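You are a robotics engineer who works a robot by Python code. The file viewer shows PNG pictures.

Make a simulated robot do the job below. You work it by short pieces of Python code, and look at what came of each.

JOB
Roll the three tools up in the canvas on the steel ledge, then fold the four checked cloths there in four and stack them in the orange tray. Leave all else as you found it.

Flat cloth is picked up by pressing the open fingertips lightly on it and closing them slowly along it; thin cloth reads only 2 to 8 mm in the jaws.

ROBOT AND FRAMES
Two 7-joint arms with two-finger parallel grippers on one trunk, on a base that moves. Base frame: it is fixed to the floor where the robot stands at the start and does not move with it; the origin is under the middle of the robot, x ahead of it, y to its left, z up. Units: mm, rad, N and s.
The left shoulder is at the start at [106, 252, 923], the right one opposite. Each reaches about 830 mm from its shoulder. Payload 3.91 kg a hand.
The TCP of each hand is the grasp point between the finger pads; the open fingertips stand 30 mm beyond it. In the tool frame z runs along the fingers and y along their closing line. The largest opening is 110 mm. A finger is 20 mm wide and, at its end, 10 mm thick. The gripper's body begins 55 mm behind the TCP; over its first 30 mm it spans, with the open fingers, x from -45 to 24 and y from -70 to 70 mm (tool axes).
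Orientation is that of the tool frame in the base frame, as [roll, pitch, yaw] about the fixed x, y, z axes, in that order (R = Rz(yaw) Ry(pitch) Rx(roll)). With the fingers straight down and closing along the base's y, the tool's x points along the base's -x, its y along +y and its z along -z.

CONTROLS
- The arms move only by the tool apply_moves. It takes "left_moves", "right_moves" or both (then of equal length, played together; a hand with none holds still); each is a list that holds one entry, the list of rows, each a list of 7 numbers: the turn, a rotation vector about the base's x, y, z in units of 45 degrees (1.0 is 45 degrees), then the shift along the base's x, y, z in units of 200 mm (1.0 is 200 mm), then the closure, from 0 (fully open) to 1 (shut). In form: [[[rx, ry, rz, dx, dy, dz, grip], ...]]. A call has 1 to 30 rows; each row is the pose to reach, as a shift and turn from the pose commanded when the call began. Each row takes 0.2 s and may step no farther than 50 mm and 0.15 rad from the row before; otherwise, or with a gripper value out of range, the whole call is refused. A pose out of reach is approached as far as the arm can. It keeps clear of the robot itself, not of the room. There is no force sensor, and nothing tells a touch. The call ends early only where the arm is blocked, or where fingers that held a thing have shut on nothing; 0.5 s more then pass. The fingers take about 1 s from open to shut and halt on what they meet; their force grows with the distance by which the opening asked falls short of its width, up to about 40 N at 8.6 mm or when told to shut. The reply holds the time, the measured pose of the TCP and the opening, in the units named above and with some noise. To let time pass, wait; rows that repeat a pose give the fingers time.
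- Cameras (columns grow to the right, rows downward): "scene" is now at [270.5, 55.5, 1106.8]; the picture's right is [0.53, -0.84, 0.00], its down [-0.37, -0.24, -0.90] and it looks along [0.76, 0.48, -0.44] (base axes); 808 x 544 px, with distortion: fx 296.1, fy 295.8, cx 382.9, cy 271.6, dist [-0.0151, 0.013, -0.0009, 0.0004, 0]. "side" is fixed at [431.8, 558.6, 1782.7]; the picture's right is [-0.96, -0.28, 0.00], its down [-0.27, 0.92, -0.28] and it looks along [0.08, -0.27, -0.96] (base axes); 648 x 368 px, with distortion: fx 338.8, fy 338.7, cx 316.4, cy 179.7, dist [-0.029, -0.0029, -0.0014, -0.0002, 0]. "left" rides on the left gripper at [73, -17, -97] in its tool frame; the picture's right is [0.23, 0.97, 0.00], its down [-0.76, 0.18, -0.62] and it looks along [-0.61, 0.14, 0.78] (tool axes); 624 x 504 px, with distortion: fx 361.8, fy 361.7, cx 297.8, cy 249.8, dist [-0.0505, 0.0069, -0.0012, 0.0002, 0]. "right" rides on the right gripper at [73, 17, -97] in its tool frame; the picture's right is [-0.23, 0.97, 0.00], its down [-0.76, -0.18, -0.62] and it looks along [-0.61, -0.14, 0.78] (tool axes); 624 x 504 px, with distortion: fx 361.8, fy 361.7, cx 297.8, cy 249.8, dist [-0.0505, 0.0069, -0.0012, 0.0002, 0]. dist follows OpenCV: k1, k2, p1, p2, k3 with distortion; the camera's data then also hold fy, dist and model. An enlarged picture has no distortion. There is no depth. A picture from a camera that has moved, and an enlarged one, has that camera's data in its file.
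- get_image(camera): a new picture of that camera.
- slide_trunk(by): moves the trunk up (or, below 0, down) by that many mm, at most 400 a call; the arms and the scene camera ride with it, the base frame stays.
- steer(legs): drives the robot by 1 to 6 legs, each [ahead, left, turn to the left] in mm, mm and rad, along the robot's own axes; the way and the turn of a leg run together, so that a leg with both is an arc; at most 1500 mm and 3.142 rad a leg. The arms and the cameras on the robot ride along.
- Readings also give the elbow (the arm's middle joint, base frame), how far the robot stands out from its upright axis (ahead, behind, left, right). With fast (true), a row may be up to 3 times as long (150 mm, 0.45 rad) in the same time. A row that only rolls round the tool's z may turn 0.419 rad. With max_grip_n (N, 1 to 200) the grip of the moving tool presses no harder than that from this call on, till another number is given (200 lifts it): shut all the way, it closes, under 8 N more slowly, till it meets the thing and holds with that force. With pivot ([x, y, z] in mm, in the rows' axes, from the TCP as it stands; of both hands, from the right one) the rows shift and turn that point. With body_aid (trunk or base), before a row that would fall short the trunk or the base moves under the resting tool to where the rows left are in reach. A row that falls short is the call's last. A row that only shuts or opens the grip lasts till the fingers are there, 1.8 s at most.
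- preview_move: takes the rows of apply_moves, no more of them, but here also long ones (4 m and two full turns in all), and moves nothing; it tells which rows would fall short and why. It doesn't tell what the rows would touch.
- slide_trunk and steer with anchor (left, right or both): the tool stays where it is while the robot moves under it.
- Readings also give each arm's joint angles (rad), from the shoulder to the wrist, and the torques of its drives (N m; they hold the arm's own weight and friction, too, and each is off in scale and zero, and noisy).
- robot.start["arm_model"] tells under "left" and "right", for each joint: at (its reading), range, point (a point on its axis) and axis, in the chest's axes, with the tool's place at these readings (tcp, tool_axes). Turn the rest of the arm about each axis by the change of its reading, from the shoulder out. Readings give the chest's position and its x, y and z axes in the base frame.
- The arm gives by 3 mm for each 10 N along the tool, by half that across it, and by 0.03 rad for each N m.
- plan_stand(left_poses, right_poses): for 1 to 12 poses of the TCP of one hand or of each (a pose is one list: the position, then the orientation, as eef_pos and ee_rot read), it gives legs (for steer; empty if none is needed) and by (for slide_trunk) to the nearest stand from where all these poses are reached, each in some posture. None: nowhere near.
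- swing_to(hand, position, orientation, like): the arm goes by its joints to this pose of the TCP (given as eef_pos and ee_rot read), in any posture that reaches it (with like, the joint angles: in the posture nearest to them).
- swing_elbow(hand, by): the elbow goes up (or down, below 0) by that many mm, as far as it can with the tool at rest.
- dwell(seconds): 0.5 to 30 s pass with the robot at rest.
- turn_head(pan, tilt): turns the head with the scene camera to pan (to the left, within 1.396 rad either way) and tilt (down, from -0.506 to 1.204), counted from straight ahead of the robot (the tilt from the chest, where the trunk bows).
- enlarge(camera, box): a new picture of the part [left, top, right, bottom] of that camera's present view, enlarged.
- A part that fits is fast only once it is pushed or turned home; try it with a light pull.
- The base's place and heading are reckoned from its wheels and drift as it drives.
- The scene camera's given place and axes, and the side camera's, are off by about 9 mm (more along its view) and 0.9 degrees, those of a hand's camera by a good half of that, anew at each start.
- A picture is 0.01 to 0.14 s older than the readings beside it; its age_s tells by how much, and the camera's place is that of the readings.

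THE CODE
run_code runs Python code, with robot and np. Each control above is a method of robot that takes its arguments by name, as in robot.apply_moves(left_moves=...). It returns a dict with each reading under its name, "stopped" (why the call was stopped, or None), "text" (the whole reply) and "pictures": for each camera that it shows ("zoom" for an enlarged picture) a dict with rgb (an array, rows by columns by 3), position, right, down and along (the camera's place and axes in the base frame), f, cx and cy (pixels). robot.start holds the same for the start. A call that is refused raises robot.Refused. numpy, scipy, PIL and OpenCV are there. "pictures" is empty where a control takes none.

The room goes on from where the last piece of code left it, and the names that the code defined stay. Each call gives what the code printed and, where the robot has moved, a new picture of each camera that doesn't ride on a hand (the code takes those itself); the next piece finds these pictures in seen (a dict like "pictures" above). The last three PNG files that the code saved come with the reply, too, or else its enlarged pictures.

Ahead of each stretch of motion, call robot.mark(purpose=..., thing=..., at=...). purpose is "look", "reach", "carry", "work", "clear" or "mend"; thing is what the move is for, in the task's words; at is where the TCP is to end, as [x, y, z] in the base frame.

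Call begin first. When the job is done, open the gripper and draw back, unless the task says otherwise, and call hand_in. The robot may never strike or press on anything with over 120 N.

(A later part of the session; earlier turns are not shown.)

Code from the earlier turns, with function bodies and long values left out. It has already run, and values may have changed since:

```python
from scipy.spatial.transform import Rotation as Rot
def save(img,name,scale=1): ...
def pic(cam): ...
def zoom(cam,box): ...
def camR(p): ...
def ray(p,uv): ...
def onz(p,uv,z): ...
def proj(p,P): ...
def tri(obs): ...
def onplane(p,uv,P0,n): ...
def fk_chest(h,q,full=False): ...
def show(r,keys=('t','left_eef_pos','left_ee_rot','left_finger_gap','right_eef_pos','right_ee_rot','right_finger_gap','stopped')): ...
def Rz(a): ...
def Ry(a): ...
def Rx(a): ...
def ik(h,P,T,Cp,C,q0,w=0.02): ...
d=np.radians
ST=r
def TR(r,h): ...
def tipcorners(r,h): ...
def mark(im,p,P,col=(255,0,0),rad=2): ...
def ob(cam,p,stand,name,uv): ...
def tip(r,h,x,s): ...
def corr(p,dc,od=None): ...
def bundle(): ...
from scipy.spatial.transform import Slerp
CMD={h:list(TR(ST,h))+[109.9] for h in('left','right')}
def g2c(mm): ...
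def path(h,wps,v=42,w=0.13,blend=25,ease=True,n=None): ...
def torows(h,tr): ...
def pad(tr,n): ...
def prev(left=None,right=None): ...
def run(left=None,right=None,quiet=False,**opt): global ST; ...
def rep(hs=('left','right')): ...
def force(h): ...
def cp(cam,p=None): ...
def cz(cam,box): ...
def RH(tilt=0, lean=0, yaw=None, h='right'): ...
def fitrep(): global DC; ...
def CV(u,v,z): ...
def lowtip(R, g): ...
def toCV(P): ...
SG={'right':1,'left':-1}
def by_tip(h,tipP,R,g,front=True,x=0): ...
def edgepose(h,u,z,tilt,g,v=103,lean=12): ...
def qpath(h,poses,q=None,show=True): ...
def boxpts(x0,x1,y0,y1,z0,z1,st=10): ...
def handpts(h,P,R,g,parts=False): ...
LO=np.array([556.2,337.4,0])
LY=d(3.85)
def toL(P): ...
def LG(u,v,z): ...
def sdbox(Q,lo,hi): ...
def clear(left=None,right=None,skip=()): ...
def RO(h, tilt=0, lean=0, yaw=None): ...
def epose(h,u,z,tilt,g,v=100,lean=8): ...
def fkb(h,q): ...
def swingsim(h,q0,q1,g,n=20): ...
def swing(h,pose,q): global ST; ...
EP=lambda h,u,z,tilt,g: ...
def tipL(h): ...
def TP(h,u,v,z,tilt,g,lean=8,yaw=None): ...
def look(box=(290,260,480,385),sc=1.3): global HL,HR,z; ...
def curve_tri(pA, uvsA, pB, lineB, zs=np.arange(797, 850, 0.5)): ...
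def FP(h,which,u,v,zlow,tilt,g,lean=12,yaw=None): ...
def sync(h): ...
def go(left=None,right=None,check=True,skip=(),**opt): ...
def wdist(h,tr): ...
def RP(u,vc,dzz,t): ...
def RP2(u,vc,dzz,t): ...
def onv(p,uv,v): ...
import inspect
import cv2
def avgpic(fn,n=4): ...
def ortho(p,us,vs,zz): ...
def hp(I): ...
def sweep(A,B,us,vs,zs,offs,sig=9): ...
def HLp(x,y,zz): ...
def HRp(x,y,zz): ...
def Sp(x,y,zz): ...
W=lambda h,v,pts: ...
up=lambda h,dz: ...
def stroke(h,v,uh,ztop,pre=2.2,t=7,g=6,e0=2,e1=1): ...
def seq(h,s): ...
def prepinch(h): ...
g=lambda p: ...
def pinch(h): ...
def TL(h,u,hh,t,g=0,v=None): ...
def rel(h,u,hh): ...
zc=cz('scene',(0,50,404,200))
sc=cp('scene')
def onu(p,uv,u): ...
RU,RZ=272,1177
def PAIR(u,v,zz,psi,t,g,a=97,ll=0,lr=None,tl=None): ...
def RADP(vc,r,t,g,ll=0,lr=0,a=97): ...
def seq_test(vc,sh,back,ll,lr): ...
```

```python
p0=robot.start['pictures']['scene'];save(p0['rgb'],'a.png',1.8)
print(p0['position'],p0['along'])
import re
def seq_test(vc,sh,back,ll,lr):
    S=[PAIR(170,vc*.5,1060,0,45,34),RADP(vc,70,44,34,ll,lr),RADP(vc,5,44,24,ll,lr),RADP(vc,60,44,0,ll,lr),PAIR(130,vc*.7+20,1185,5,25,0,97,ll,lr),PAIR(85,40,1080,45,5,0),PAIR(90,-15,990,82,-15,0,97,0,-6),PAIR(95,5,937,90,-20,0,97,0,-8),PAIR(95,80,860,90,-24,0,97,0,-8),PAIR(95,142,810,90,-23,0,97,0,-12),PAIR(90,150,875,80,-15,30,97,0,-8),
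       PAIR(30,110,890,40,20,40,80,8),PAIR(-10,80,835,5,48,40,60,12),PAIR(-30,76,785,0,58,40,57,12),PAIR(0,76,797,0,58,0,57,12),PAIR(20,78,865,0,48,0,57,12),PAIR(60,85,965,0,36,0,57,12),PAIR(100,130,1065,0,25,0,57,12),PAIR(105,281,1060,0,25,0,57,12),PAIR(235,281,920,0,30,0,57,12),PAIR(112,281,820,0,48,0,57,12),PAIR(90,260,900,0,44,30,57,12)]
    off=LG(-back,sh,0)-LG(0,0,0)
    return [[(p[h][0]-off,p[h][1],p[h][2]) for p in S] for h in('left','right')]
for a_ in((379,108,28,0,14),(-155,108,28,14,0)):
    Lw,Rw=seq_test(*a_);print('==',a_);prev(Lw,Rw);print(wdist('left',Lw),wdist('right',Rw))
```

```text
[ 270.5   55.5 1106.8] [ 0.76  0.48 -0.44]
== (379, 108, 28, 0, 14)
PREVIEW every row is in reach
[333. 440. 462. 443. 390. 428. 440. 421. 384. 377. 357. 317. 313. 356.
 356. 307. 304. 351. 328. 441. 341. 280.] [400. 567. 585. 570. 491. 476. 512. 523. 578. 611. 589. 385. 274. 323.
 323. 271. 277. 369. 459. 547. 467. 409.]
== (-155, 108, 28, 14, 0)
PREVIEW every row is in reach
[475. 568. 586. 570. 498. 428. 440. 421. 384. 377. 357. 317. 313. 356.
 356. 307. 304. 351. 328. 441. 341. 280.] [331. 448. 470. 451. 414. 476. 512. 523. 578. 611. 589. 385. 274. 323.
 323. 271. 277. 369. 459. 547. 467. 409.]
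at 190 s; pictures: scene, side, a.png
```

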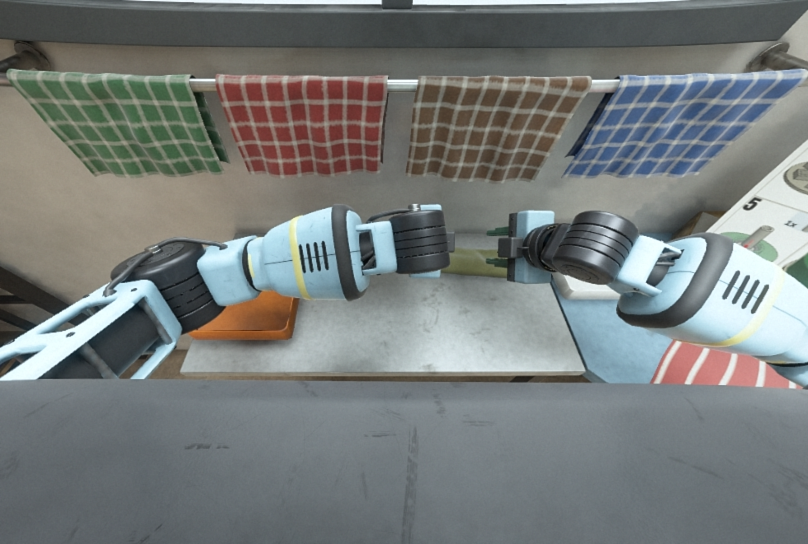

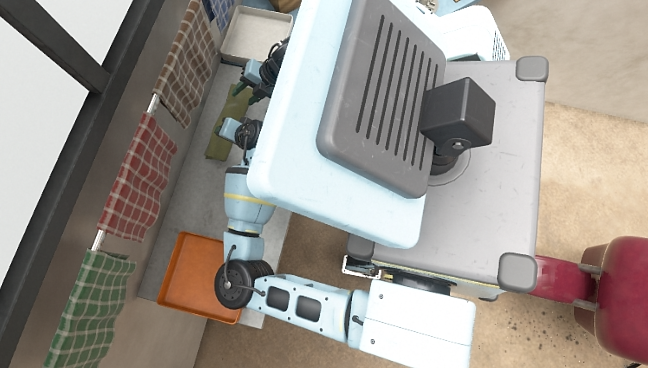

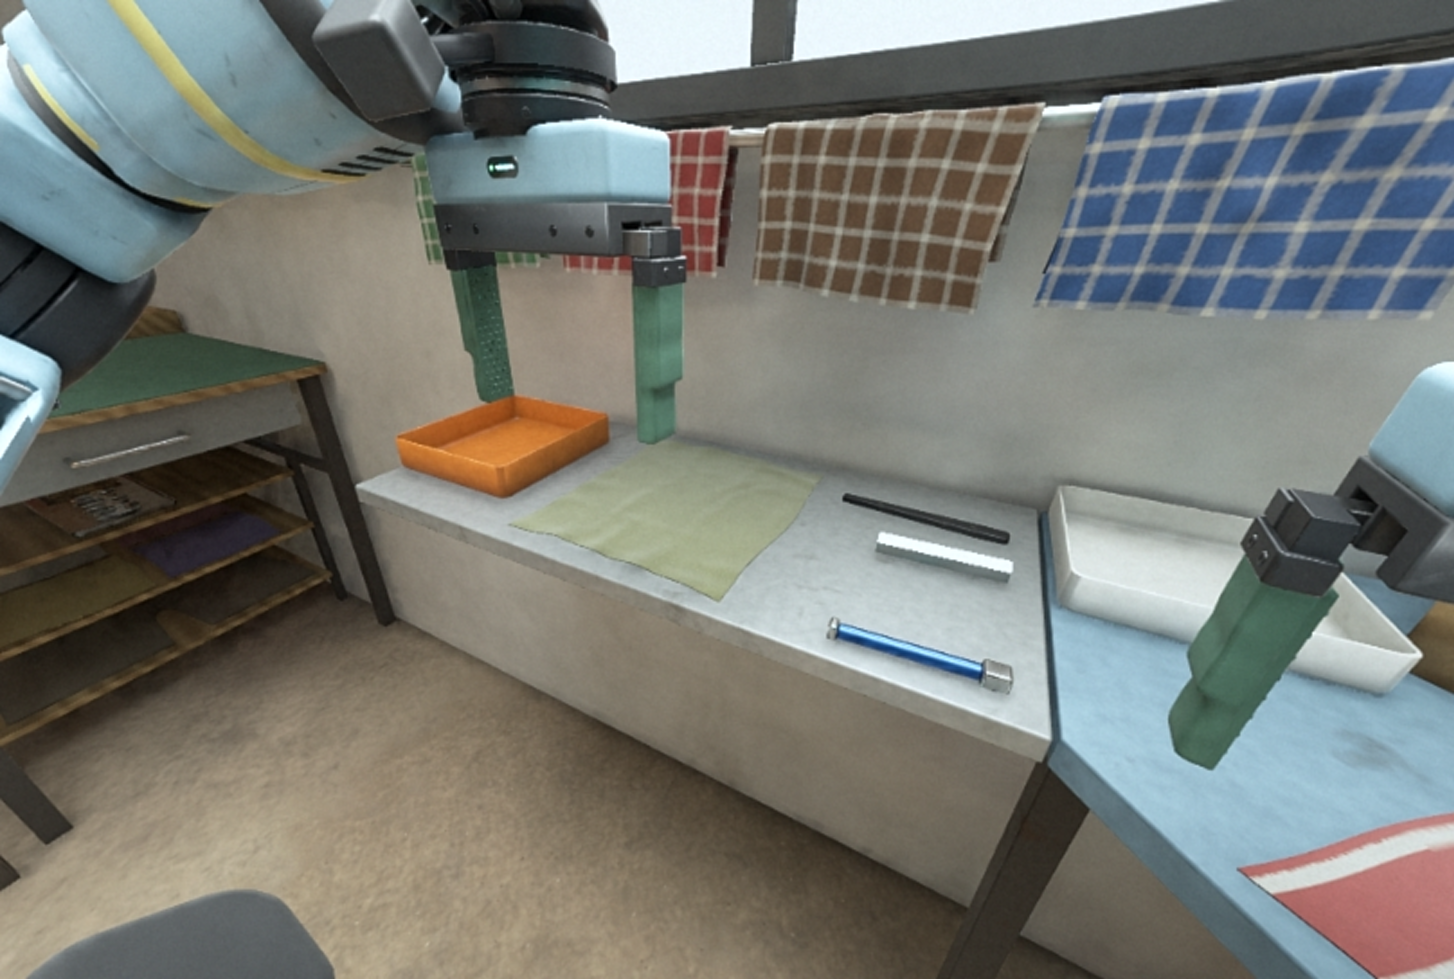

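```python
print('bench leg',onz(p0,(385/1.8,622/1.8),0).round(0),onz(p0,(60/1.8,835/1.8),0).round(0))
RUS=np.arange(-20,370,1.);RVS=np.arange(400,-400,-1.)
def ledge_ortho():
    ps=[cz('scene',(120,190,660,410))];p=ps[0]
    p['rgb']=np.mean([p['rgb'].astype(np.float32)]+[cz('scene',(120,190,660,410))['rgb'].astype(np.float32) for _ in range(2)],0)
    return ortho(p,RUS,RVS,797.)
REF=ledge_ortho()
def register(apply=False,ref=None):
    global LO,LY
    A=REF if ref is None else ref;B=ledge_ortho();f=lambda I:(cv2.GaussianBlur(np.log(I+5),(0,0),1.2)-cv2.GaussianBlur(np.log(I+5),(0,0),9)).astype(np.float32)
    a,b=f(A),f(B);M=[]
    for i in range(45,345,18):
        for j in range(45,755,22):
            T=a[i-22:i+22,j-22:j+22]
            if T.std()>.03: continue
            R_=cv2.matchTemplate(b[i-44:i+44,j-44:j+44],T,cv2.TM_CCOEFF_NORMED);y,x=np.unravel_index(R_.argmax(),R_.shape)
            if R_.max()>.72 and 0<y<44 and 0<x<44:
                sp=lambda m,c,p:(m-p)/(2*(m-2*c+p))
                M.append([RUS[i],RVS[j],y-22+sp(*R_[y-1:y+2,x]),-(x-22+sp(*R_[y,x-1:x+2]))])
    M=np.array(M);w=np.linalg.norm(M[:,2:]-np.median(M[:,2:],0),axis=1)<5
    for _ in range(5):
        m=M[w];Aq=np.vstack([np.c_[np.ones(len(m)),np.zeros(len(m)),-m[:,1]],np.c_[np.zeros(len(m)),np.ones(len(m)),m[:,0]]]);x=np.linalg.lstsq(Aq,np.r_[m[:,2],m[:,3]],rcond=None)[0]
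        e=np.hypot(M[:,2]-x[0]+x[2]*M[:,1],M[:,3]-x[1]-x[2]*M[:,0]);w=e<max(1.2,2*np.median(e[w]))
    print('shift u,v',x[:2].round(2),'yaw deg',np.degrees(x[2]).round(2),'n',w.sum(),len(M),'rms',e[w].mean().round(2),'span',M[w,:2].min(0),M[w,:2].max(0))
    if apply: LO=np.array(LG(x[0],x[1],0)[:len(LO)]);LY=LY+x[2]
    return B
def drive(du,dv):
    global ST
    D=(LG(du,dv,0)-LG(0,0,0))[:2];th=ST['robot x, y, heading'][2];c,s=np.cos(th),np.sin(th)
    old={h:TR(ST,h) for h in SG}
    r=robot.steer(legs=[[float(c*D[0]+s*D[1]),float(-s*D[0]+c*D[1]),0.0]]);ST=r
    print(r['stopped'],r['robot x, y, heading'],toL(np.r_[r['robot x, y, heading'][:2],0]).round(1))
    for h in SG: sync(h)
    return r
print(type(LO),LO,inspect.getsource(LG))
robot.mark(purpose='reach',thing='red checked cloth',at=(CMD['right'][0]+LG(-28,108,0)-LG(0,0,0)).round().tolist())
r=drive(-28,108)
B=register();save(np.vstack([REF[::-1],B[::-1]]).astype(np.uint8)[...,None].repeat(3,2),'a.png',1.5)
```

```text
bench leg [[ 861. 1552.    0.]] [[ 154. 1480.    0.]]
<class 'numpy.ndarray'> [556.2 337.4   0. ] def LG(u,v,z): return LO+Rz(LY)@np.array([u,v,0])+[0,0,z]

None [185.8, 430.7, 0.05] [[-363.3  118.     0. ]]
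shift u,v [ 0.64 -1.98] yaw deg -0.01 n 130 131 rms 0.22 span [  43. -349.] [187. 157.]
at 192 s; pictures: scene, side, a.png
```

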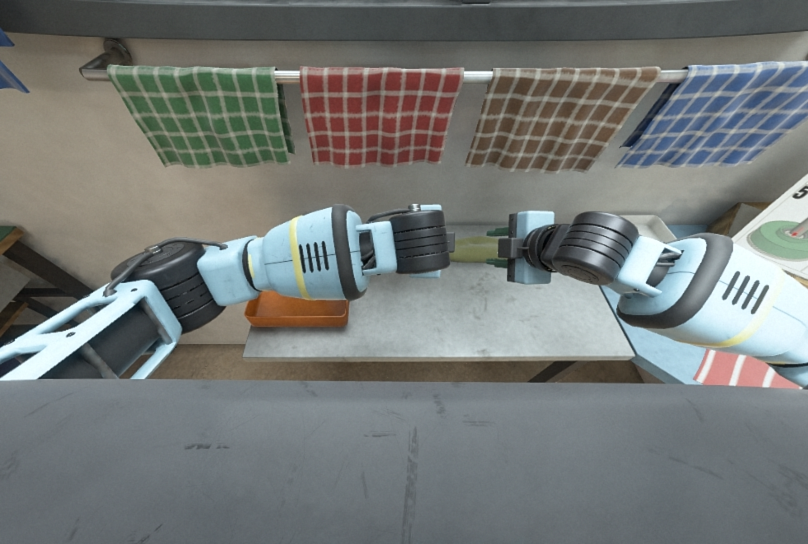

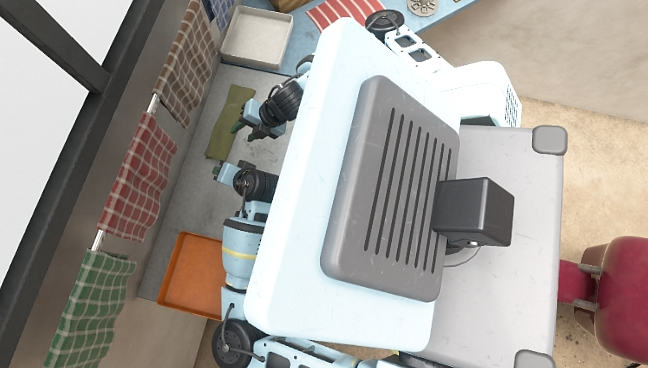

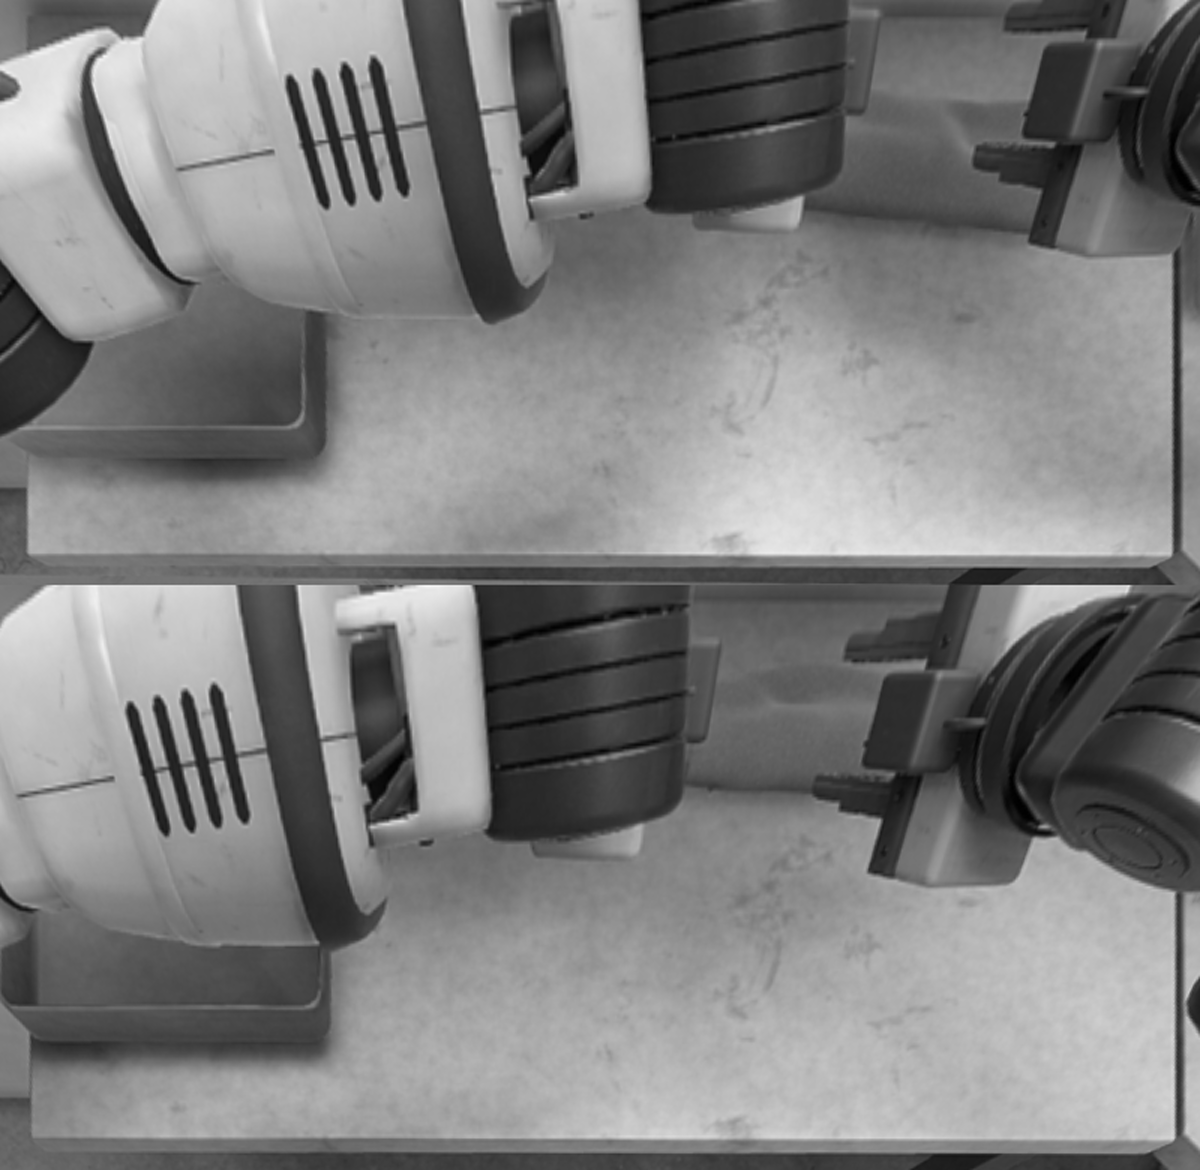

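```python
B=register(True);REF2=ledge_ortho()
save(zoom('side',(500,200,648,368))['rgb'] if False else robot.enlarge(camera='side',box=[480,220,648,340])['pictures']['zoom']['rgb'],'a.png',1.5)
save(robot.start['pictures']['side']['rgb'],'b.png',2)
zc=cz('scene',(280,55,490,185));save(zc['rgb'],'c.png',1.6)
```

```text
shift u,v [ 0.65 -1.97] yaw deg -0.02 n 132 133 rms 0.22 span [  43. -349.] [187. 157.]
at 192 s; pictures: a.png, b.png, c.png
```

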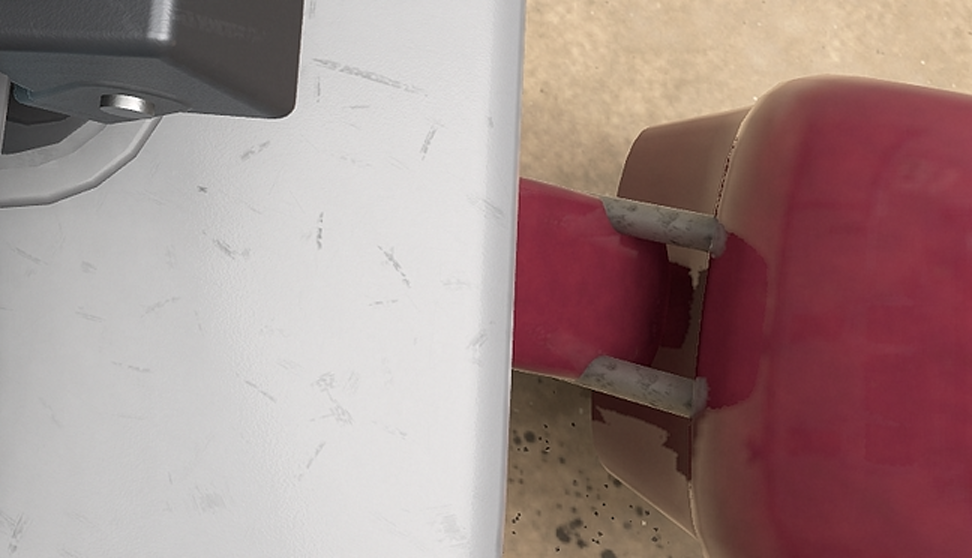

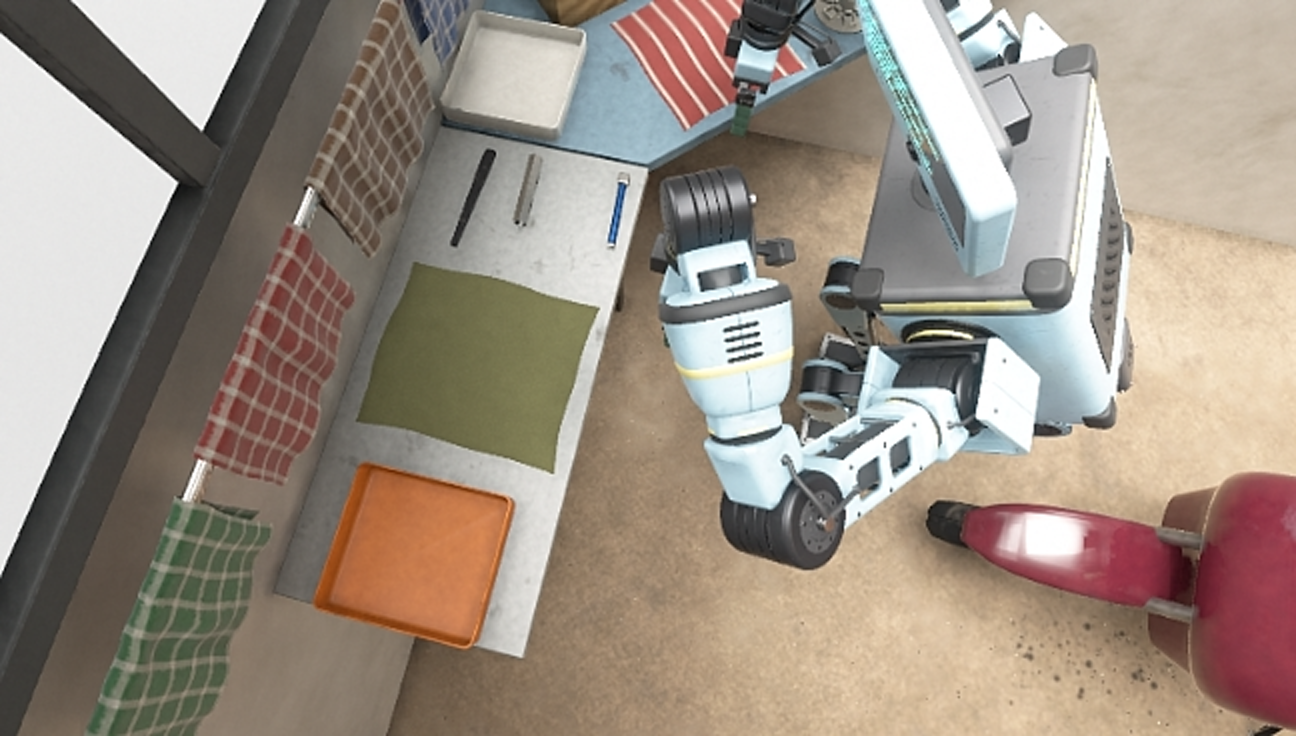

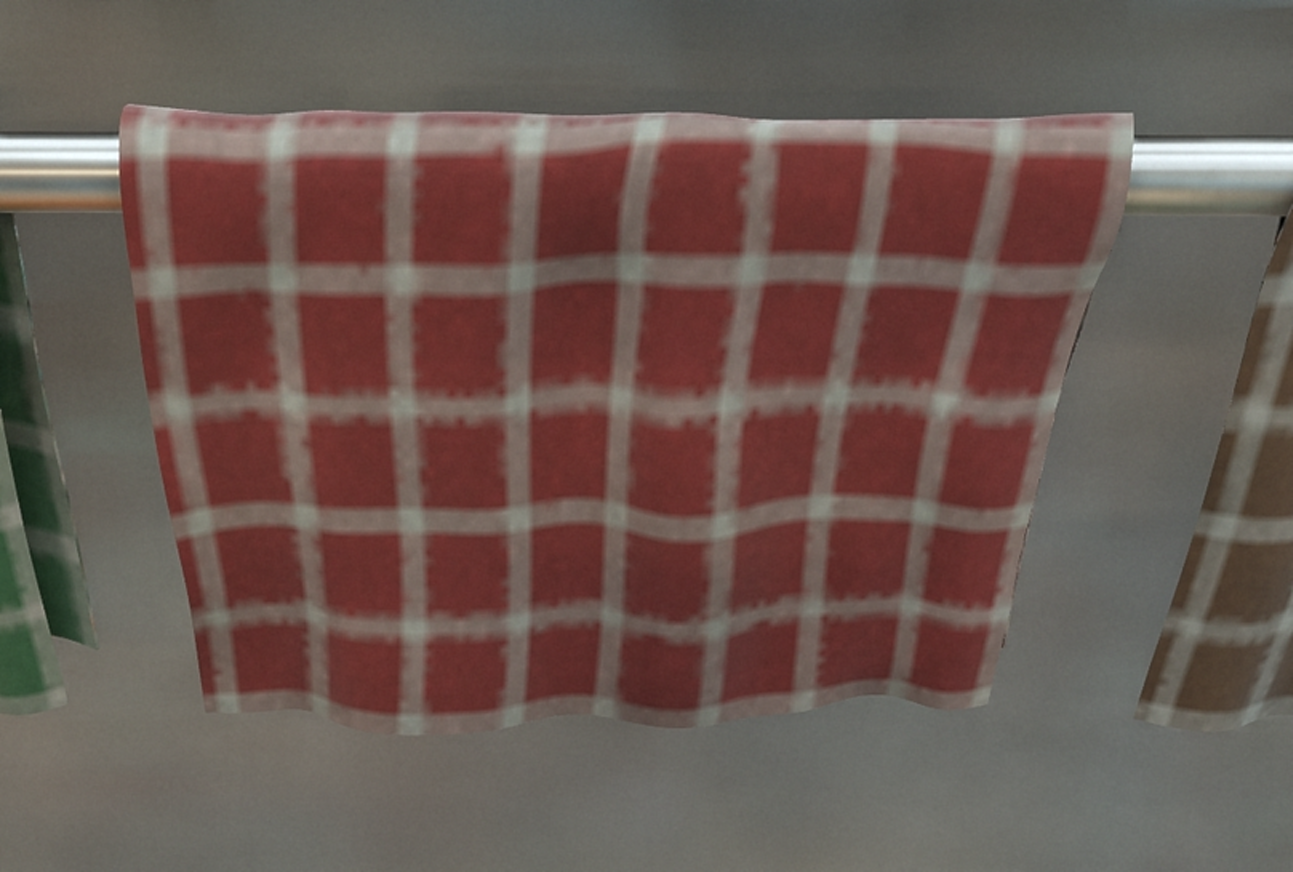

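```python
for n,uv,u in [('R top L',(122,130),268),('R top R',(1134,130),268),('rail top',(60,133),272),('rail low',(60,211),272),('rail topR',(1200,138),272),('rail lowR',(1200,213),272)]:
    print(n,onu(zc,(uv[0]/1.6,uv[1]/1.6),u).round(1))
def two(S,n=None,**kw):
    """S: list of PAIR dicts -> equal-length row lists with shared timing"""
    v_=kw.get('v',42);w_=kw.get('w',0.13);blend=kw.get('blend',25)
    K={h:[tuple(CMD[h])]+[s[h] for s in S] for h in SG}
    L=np.max([[max(np.linalg.norm(b[0]-a[0])/v_,Rot.from_matrix(b[1]@a[1].T).magnitude()/w_,1e-3) for a,b in zip(K[h],K[h][1:])] for h in SG],0)
    L=L*np.array(kw.get('slow',np.ones(len(L))))
    s=np.r_[0,np.cumsum(L)];tot=s[-1]
    if n is None: n=int(np.ceil(tot+1.2))
    sp=np.ones(n)
    if n>2:
        sp[0]=kw.get('e0',.55);sp[-1]=kw.get('e1',.4)
        if n>5 and sp[-1]<.8: sp[-2]=.8
    t=np.cumsum(sp)/sp.sum();out=[]
    for h in('left','right'):
        sl=Slerp(s,Rot.from_matrix([k[1] for k in K[h]]));TT=np.array([k[0]+k[1]@[0,0,30] for k in K[h]]);G=np.array([k[2] for k in K[h]],float);rows=[]
        for u in np.clip(t*tot,0,tot):
            b=min(blend/v_,u,tot-u);us=np.clip(np.linspace(u-b,u+b,9),0,tot);R=sl(us).mean().as_matrix()
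            P=np.array([np.interp(us,s,TT[:,i]).mean() for i in range(3)])-R@[0,0,30]
            rows.append((P,R,float(np.interp(u,s,G))))
        out.append(rows)
    return out
VC=110
Lw,Rw=two([PAIR(190,70,1100,0,42,40,90,4),RADP(VC,85,42,36),RADP(VC,42,42,36)],blend=35)
robot.mark(purpose='reach',thing='red checked cloth',at=Rw[-1][0].round().tolist())
r=go(Lw,Rw)
look((280,30,520,190))
```

```text
R top L [ 268.   226.  1187.9]
R top R [ 268.    -6.1 1188.1]
rail top [ 272.   241.4 1185.9]
rail low [ 272.   245.5 1169.6]
rail topR [ 272.   -22.8 1185.1]
rail lowR [ 272.   -26.8 1169.4]
clearance: {'hh': (63.1, 0)}
PREVIEW every row is in reach
t=195.0 left pos [ 766.5  557.5 1230.4] err [ 0.04  0.52 -0.11] rot err [ 0.1 -0.1 -0.2] gap 36.2 q [ 2.1   0.41 -1.2   1.68  1.04 -1.73 -0.44] elbow [531.2, 808.2, 1243.1] F [ 7.7 -0.6 27. ]
t=195.0 right pos [ 779.6  363.5 1230.5] err [ 0.17  0.09 -0.01] rot err [-0.   0.   0.3] gap 36.5 q [ 2.06  0.41 -1.15  1.67  1.02 -1.74 -0.49] elbow [571.0, 91.0, 1233.1] F [ 9.3  4.5 32.6]
at 195 s; pictures: scene, side, a.png, b.png
```

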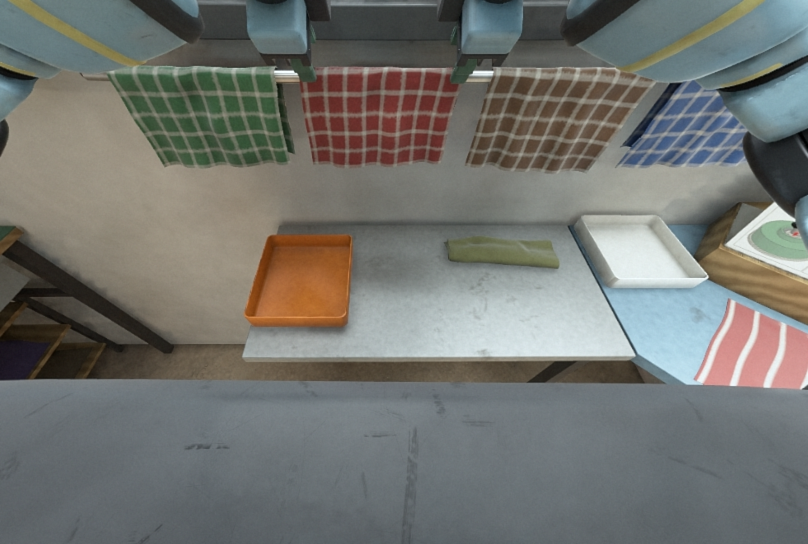

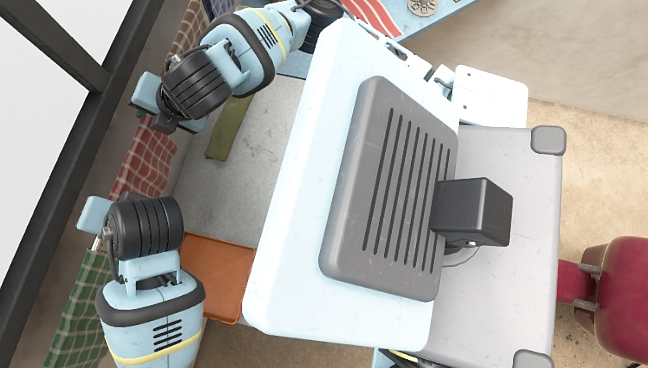

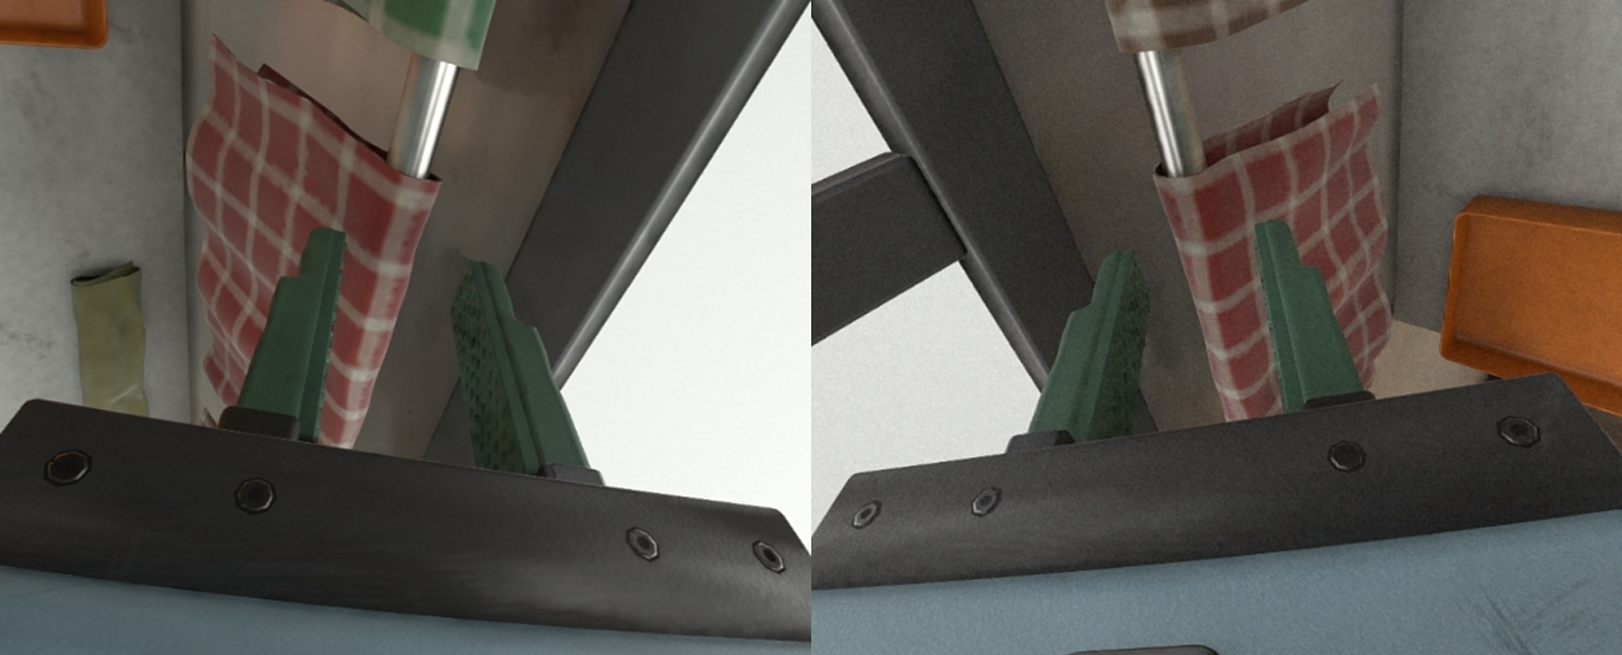

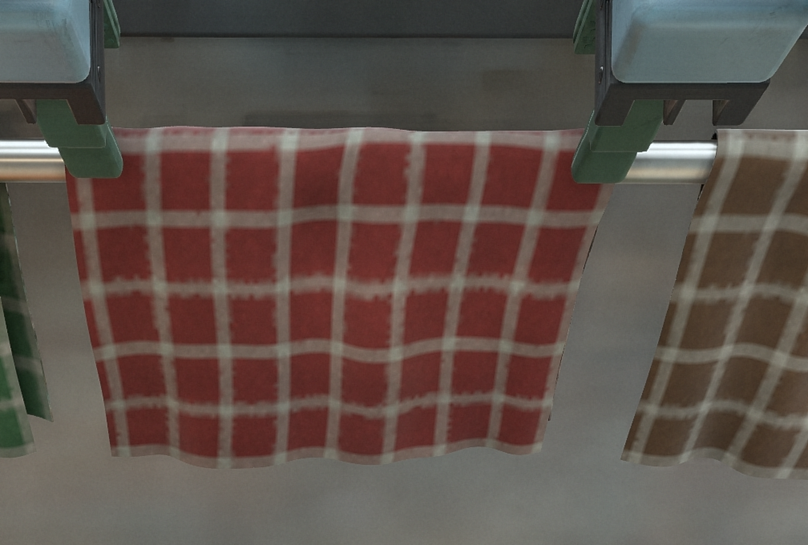

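```python
REF=ledge_ortho()
zl=cz('left',(140,0,400,210));zr=cz('right',(220,0,480,210))
save(np.hstack([g(zl),g(zr)]),'a.png',1.3)
zt=cz('scene',(235,215,375,340));save(zt['rgb'],'b.png',1.3)
zq=cz('scene',(430,220,580,285));save(zq['rgb'],'c.png',1.6)
```

```text
at 195 s; pictures: a.png, b.png, c.png
```

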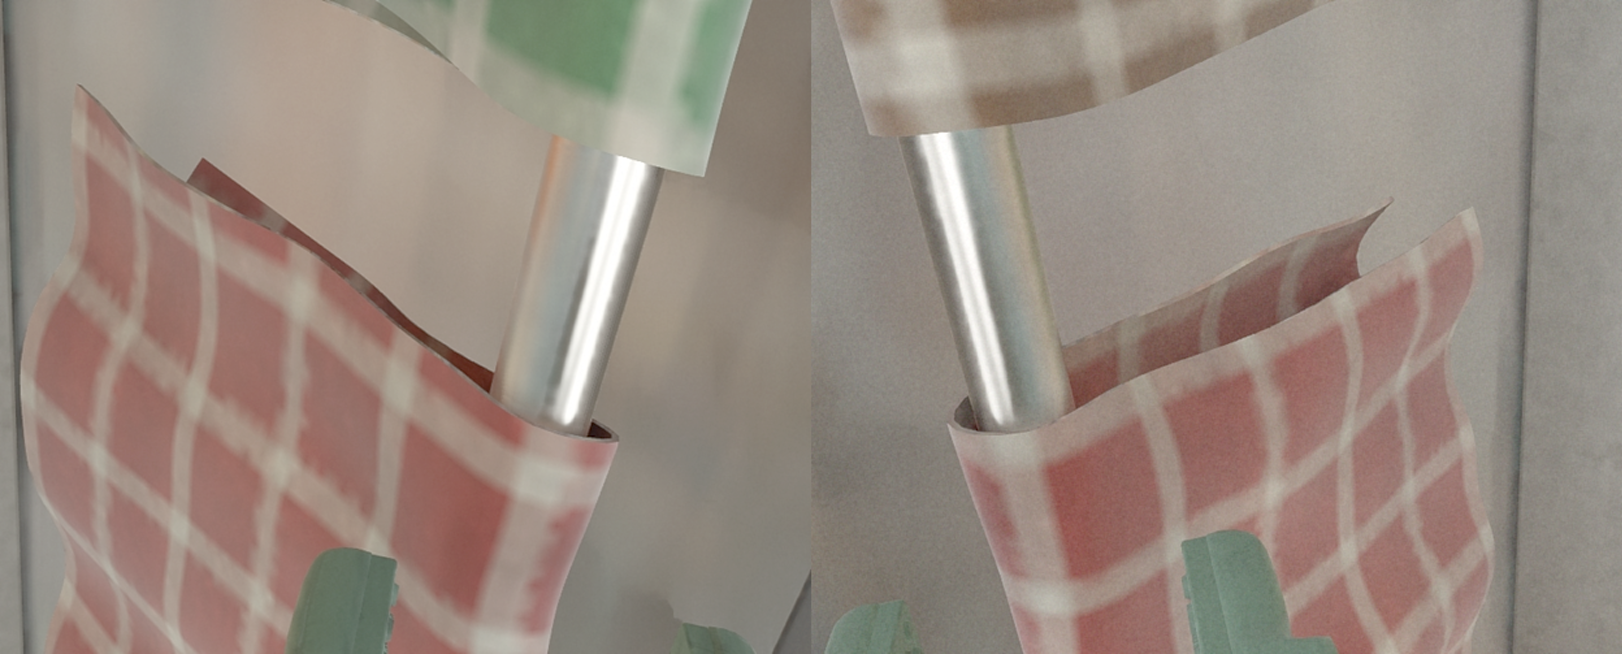

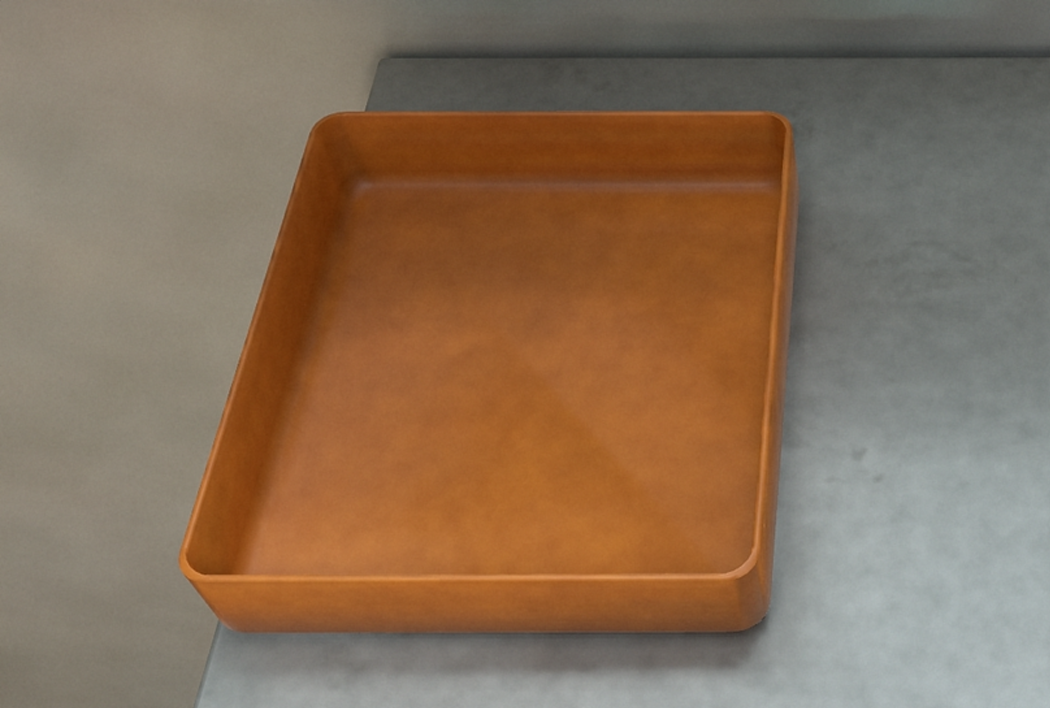

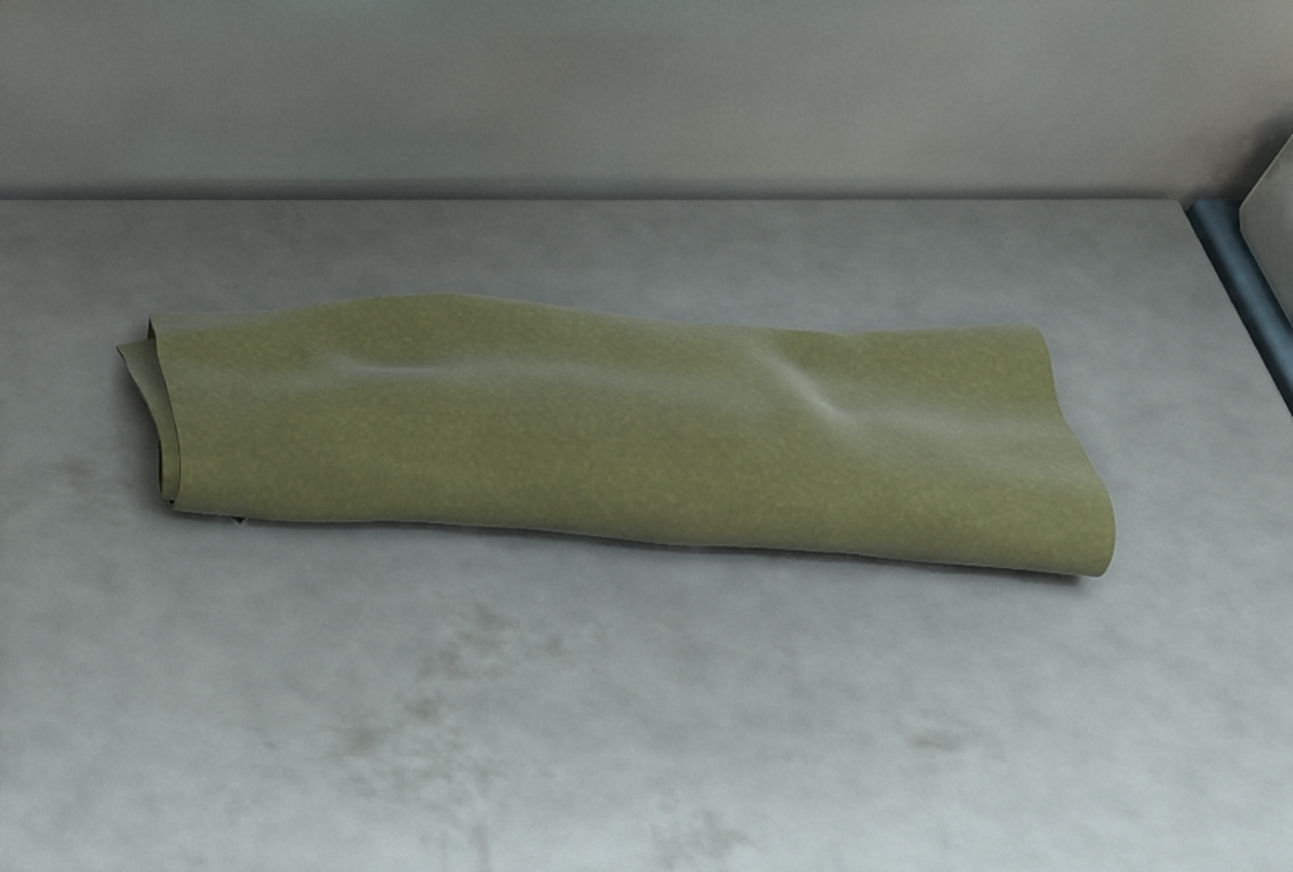

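```python
def railfit(p,e1,e2,D):
    # e1,e2: pixel lists on two silhouettes; rail along v. returns camera (u,z), direction, half angle, centre
    o=toL(np.array(p['position']))[0];A=[]
    for e in(e1,e2):
        dd=ray(p,e)@Rz(LY);A.append(np.arctan2(dd[:,2],dd[:,0]))
    a=(A[0].mean()+A[1].mean())/2;hw=abs(A[0].mean()-A[1].mean())/2;dist=D/2/np.sin(hw)
    return o[[0,2]],np.degrees(a),np.degrees(A[0]),np.degrees(A[1]),dist,o[[0,2]]+dist*np.array([np.cos(a),np.sin(a)])
f=lambda pts,ox=0,s=1.3:[((x-ox)/s,y/s) for x,y in pts]
print(railfit(zl,f([(553,137),(492,390)]),f([(663,168),(590,425)]),15.5))
print(railfit(zr,f([(899,138),(976,420)],811.2),f([(1012,127),(1075,405)],811.2),15.5))
print(railfit(zc,f([(60,133),(1200,138)],0,1.6),f([(60,211),(1200,213)],0,1.6),15.5))
P,e=tri([(zl,f([(78,85)])[0]),(zc,f([(205,711)],0,1.6)[0])]);print('front L',toL(P),e)
P,e=tri([(zr,f([(1475,208)],811.2)[0]),(zc,f([(989,702)],0,1.6)[0])]);print('front R',toL(P),e)
P,e=tri([(zr,f([(1393,198)],811.2)[0]),(zc,f([(1006,648)],0,1.6)[0])]);print('back R',toL(P),e)
for uu in(275,283,290): print('back L',onu(zl,f([(204,158)])[0],uu))
for n,p,uv,vv in(('apexL',zl,f([(618,435)])[0],226),('stripeL',zl,f([(550,432)])[0],226),('apexR',zr,f([(948,425)],811.2)[0],-6),('stripeR',zr,f([(1010,433)],811.2)[0],-6)):
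    o=toL(np.array(p['position']))[0];dd=ray(p,uv)[0]@Rz(LY);print(n,(o+dd*(vv-o[1])/dd[1]).round(1))
for n,uv,zz in(('rim NL',(182,570),840),('rim NR',(757,570),840),('rim FL',(315,113),840),('rim FR',(790,114),840),('base NL',(228,631),798),('base NR',(765,629),798),('floor FL',(355,192),801),('floor FR',(780,192),801)): print(n,toL(onz(zt,(uv[0]/1.3,uv[1]/1.3),zz)).round(0))
```

```text
(array([ 145.68, 1282.27]), np.float64(-40.187430491403354), array([-42.86, -42.86]), array([-37.62, -37.4 ]), np.float64(166.02032539463207), array([ 272.51, 1175.14]))
(array([ 145.61, 1291.02]), np.float64(-41.49281460896198), array([-38.94, -38.85]), array([-44.06, -44.13]), np.float64(170.92929706594666), array([ 273.65, 1177.77]))
(array([-208.41, 1353.59]), np.float64(-20.12531131531446), array([-19.24, -19.32]), array([-20.96, -20.98]), np.float64(527.5039128929004), array([ 286.88, 1172.09]))
front L [[ 265.65  234.02 1039.64]] [0.3825898321429813, 0.38258983214279324]
front R [[ 264.11    5.3  1043.86]] [0.9380508468370631, 0.9380508468370932]
back R [[ 278.69   -0.   1052.24]] [1.1332675544906257, 1.1332675544905733]
back L [ 275.    230.42 1073.25]
back L [ 283.    227.26 1060.32]
back L [ 290.    224.5  1049.01]
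apexL [ 276.   226.  1188.2]
stripeL [ 264.5  226.  1184.9]
apexR [ 281.9   -6.  1187. ]
stripeR [ 267.7   -6.  1187. ]
rim NL [[ 66. 379. 840.]]
rim NR [[ 66. 181. 840.]]
rim FL [[281. 381. 840.]]
rim FR [[280. 182. 840.]]
base NL [[ 64. 377. 798.]]
base NR [[ 64. 182. 798.]]
floor FL [[271. 374. 801.]]
floor FR [[271. 189. 801.]]
at 195 s; pictures: none, as the robot has not moved
```

```python
RC={'left':np.array([270.3,1177.2]),'right':np.array([273.3,1177.7])}
def RAD(vs,r,t,g,ll=0,lr=0):
    return {h:TP(h,RC[h][0]-r*np.sin(d(t)),vs[h],RC[h][1]+r*np.cos(d(t)),t,g,ll if h=='left' else lr) for h in SG}
VS={'left':206,'right':14}
def rowsof(S): return [s['left'] for s in S],[s['right'] for s in S]
def pluck(VS,t=38,ll=0,lr=0):
    return rowsof([RAD(VS,r,t,g_,ll,lr) for r,g_ in((28,35),(12,33),(3,32),(1,31),(1,0),(4,0),(7,0),(9.5,0),(12,0),(15,0),(20,0))])
Lw,Rw=pluck(VS)
robot.mark(purpose='reach',thing='red checked cloth',at=Rw[4][0].round().tolist())
r=go(Lw,Rw,skip=('rail','hang'),max_grip_n=12)
look((280,30,520,190))
```

```text
clearance: {'hh': (88.1, 3)}
PREVIEW every row is in reach
t=199.0 left pos [ 781.9  556.8 1217.1] err [-0.28 -0.23  0.5 ] rot err [ 0.1  0.1 -0. ] gap 2.6 q [ 2.08  0.38 -1.2   1.58  1.07 -1.72 -0.5 ] elbow [536.0, 797.9, 1237.9] F [10.5 -2.2 27.8]
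t=199.0 right pos [ 797.9  365.7 1216.4] err [-0.12  0.04 -0.7 ] rot err [ 0.  -0.   0.2] gap 2.6 q [ 2.04  0.37 -1.15  1.56  1.04 -1.72 -0.55] elbow [575.0, 102.9, 1227.9] F [14.2  7.3 33.8]
at 200 s; pictures: scene, side, a.png, b.png
```

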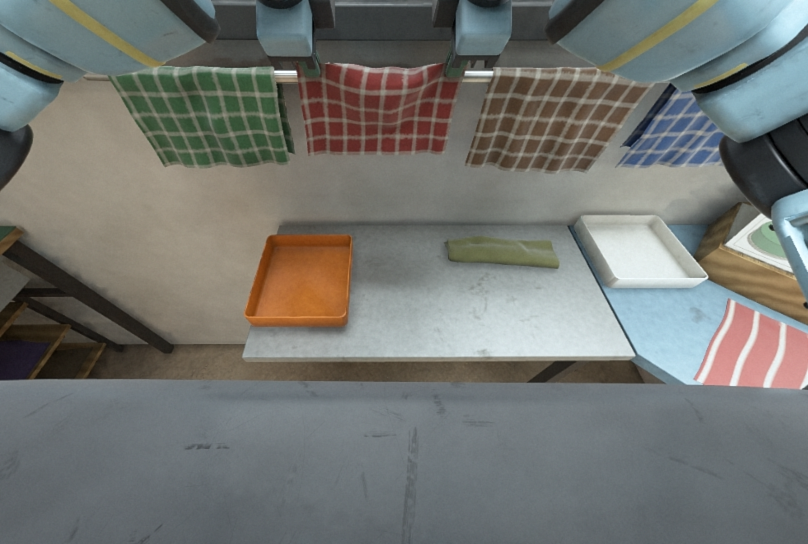

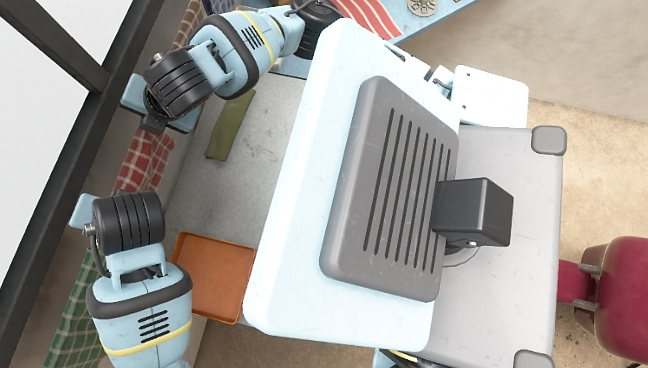

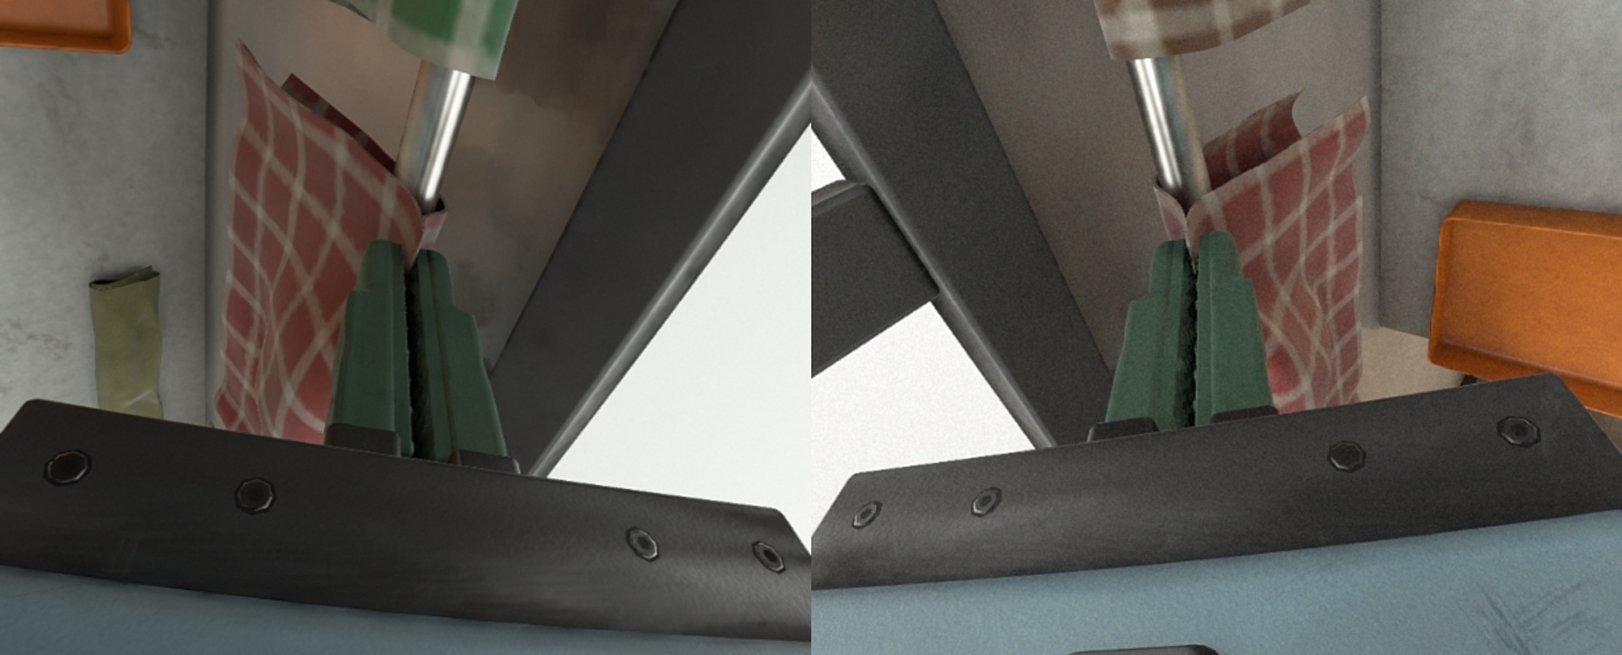

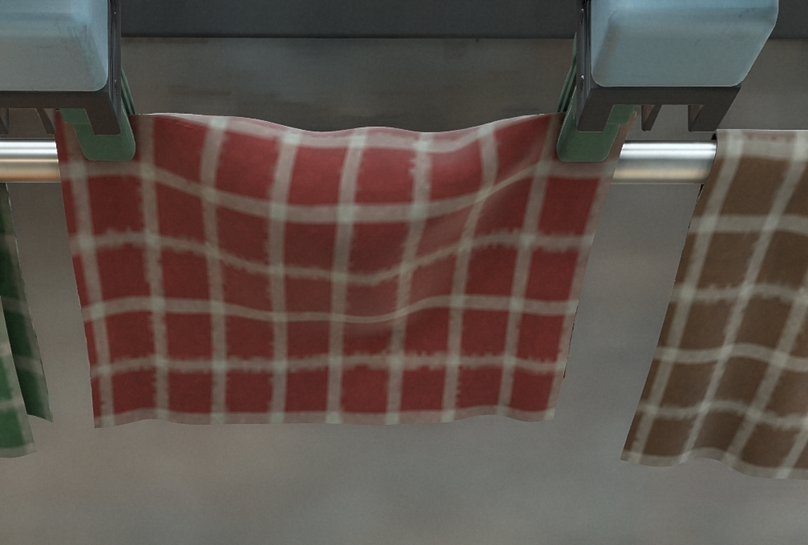

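```python
A_=99
def carry(vc,ll=0,lr=0):
    return [PAIR(228,vc,1226,0,34,0,A_,ll,lr),PAIR(128,vc*.75+18,1212,4,20,0,A_,ll*.7,lr*.7),PAIR(84,vc*.25+30,1110,38,4,0,A_,0,0),PAIR(88,-6,1010,76,-13,0,A_,0,-6),PAIR(97,-14,962,90,-20,0,A_,0,-8)]
Lw,Rw=two(carry(110),blend=40,v=38,w=0.12);print(len(Lw))
sp=[np.linalg.norm((l[0]+l[1]@[0,0,30])-(r_[0]+r_[1]@[0,0,30])) for l,r_ in zip(Lw,Rw)];print(np.round(sp,0))
clear(Lw,Rw);prev(Lw,Rw)
```

```text
20
[195. 197. 198. 197. 195. 191. 190. 190. 192. 194. 193. 190. 187. 187.
 190. 193. 196. 197. 197. 198.]
clearance: {('right', 'cam', 'rail'): (-9.2, 15), ('right', 'cam', 'hang'): (-20.9, 16), 'hh': (64.6, 19)}
PREVIEW every row is in reach
at 201 s; pictures: scene, side
```

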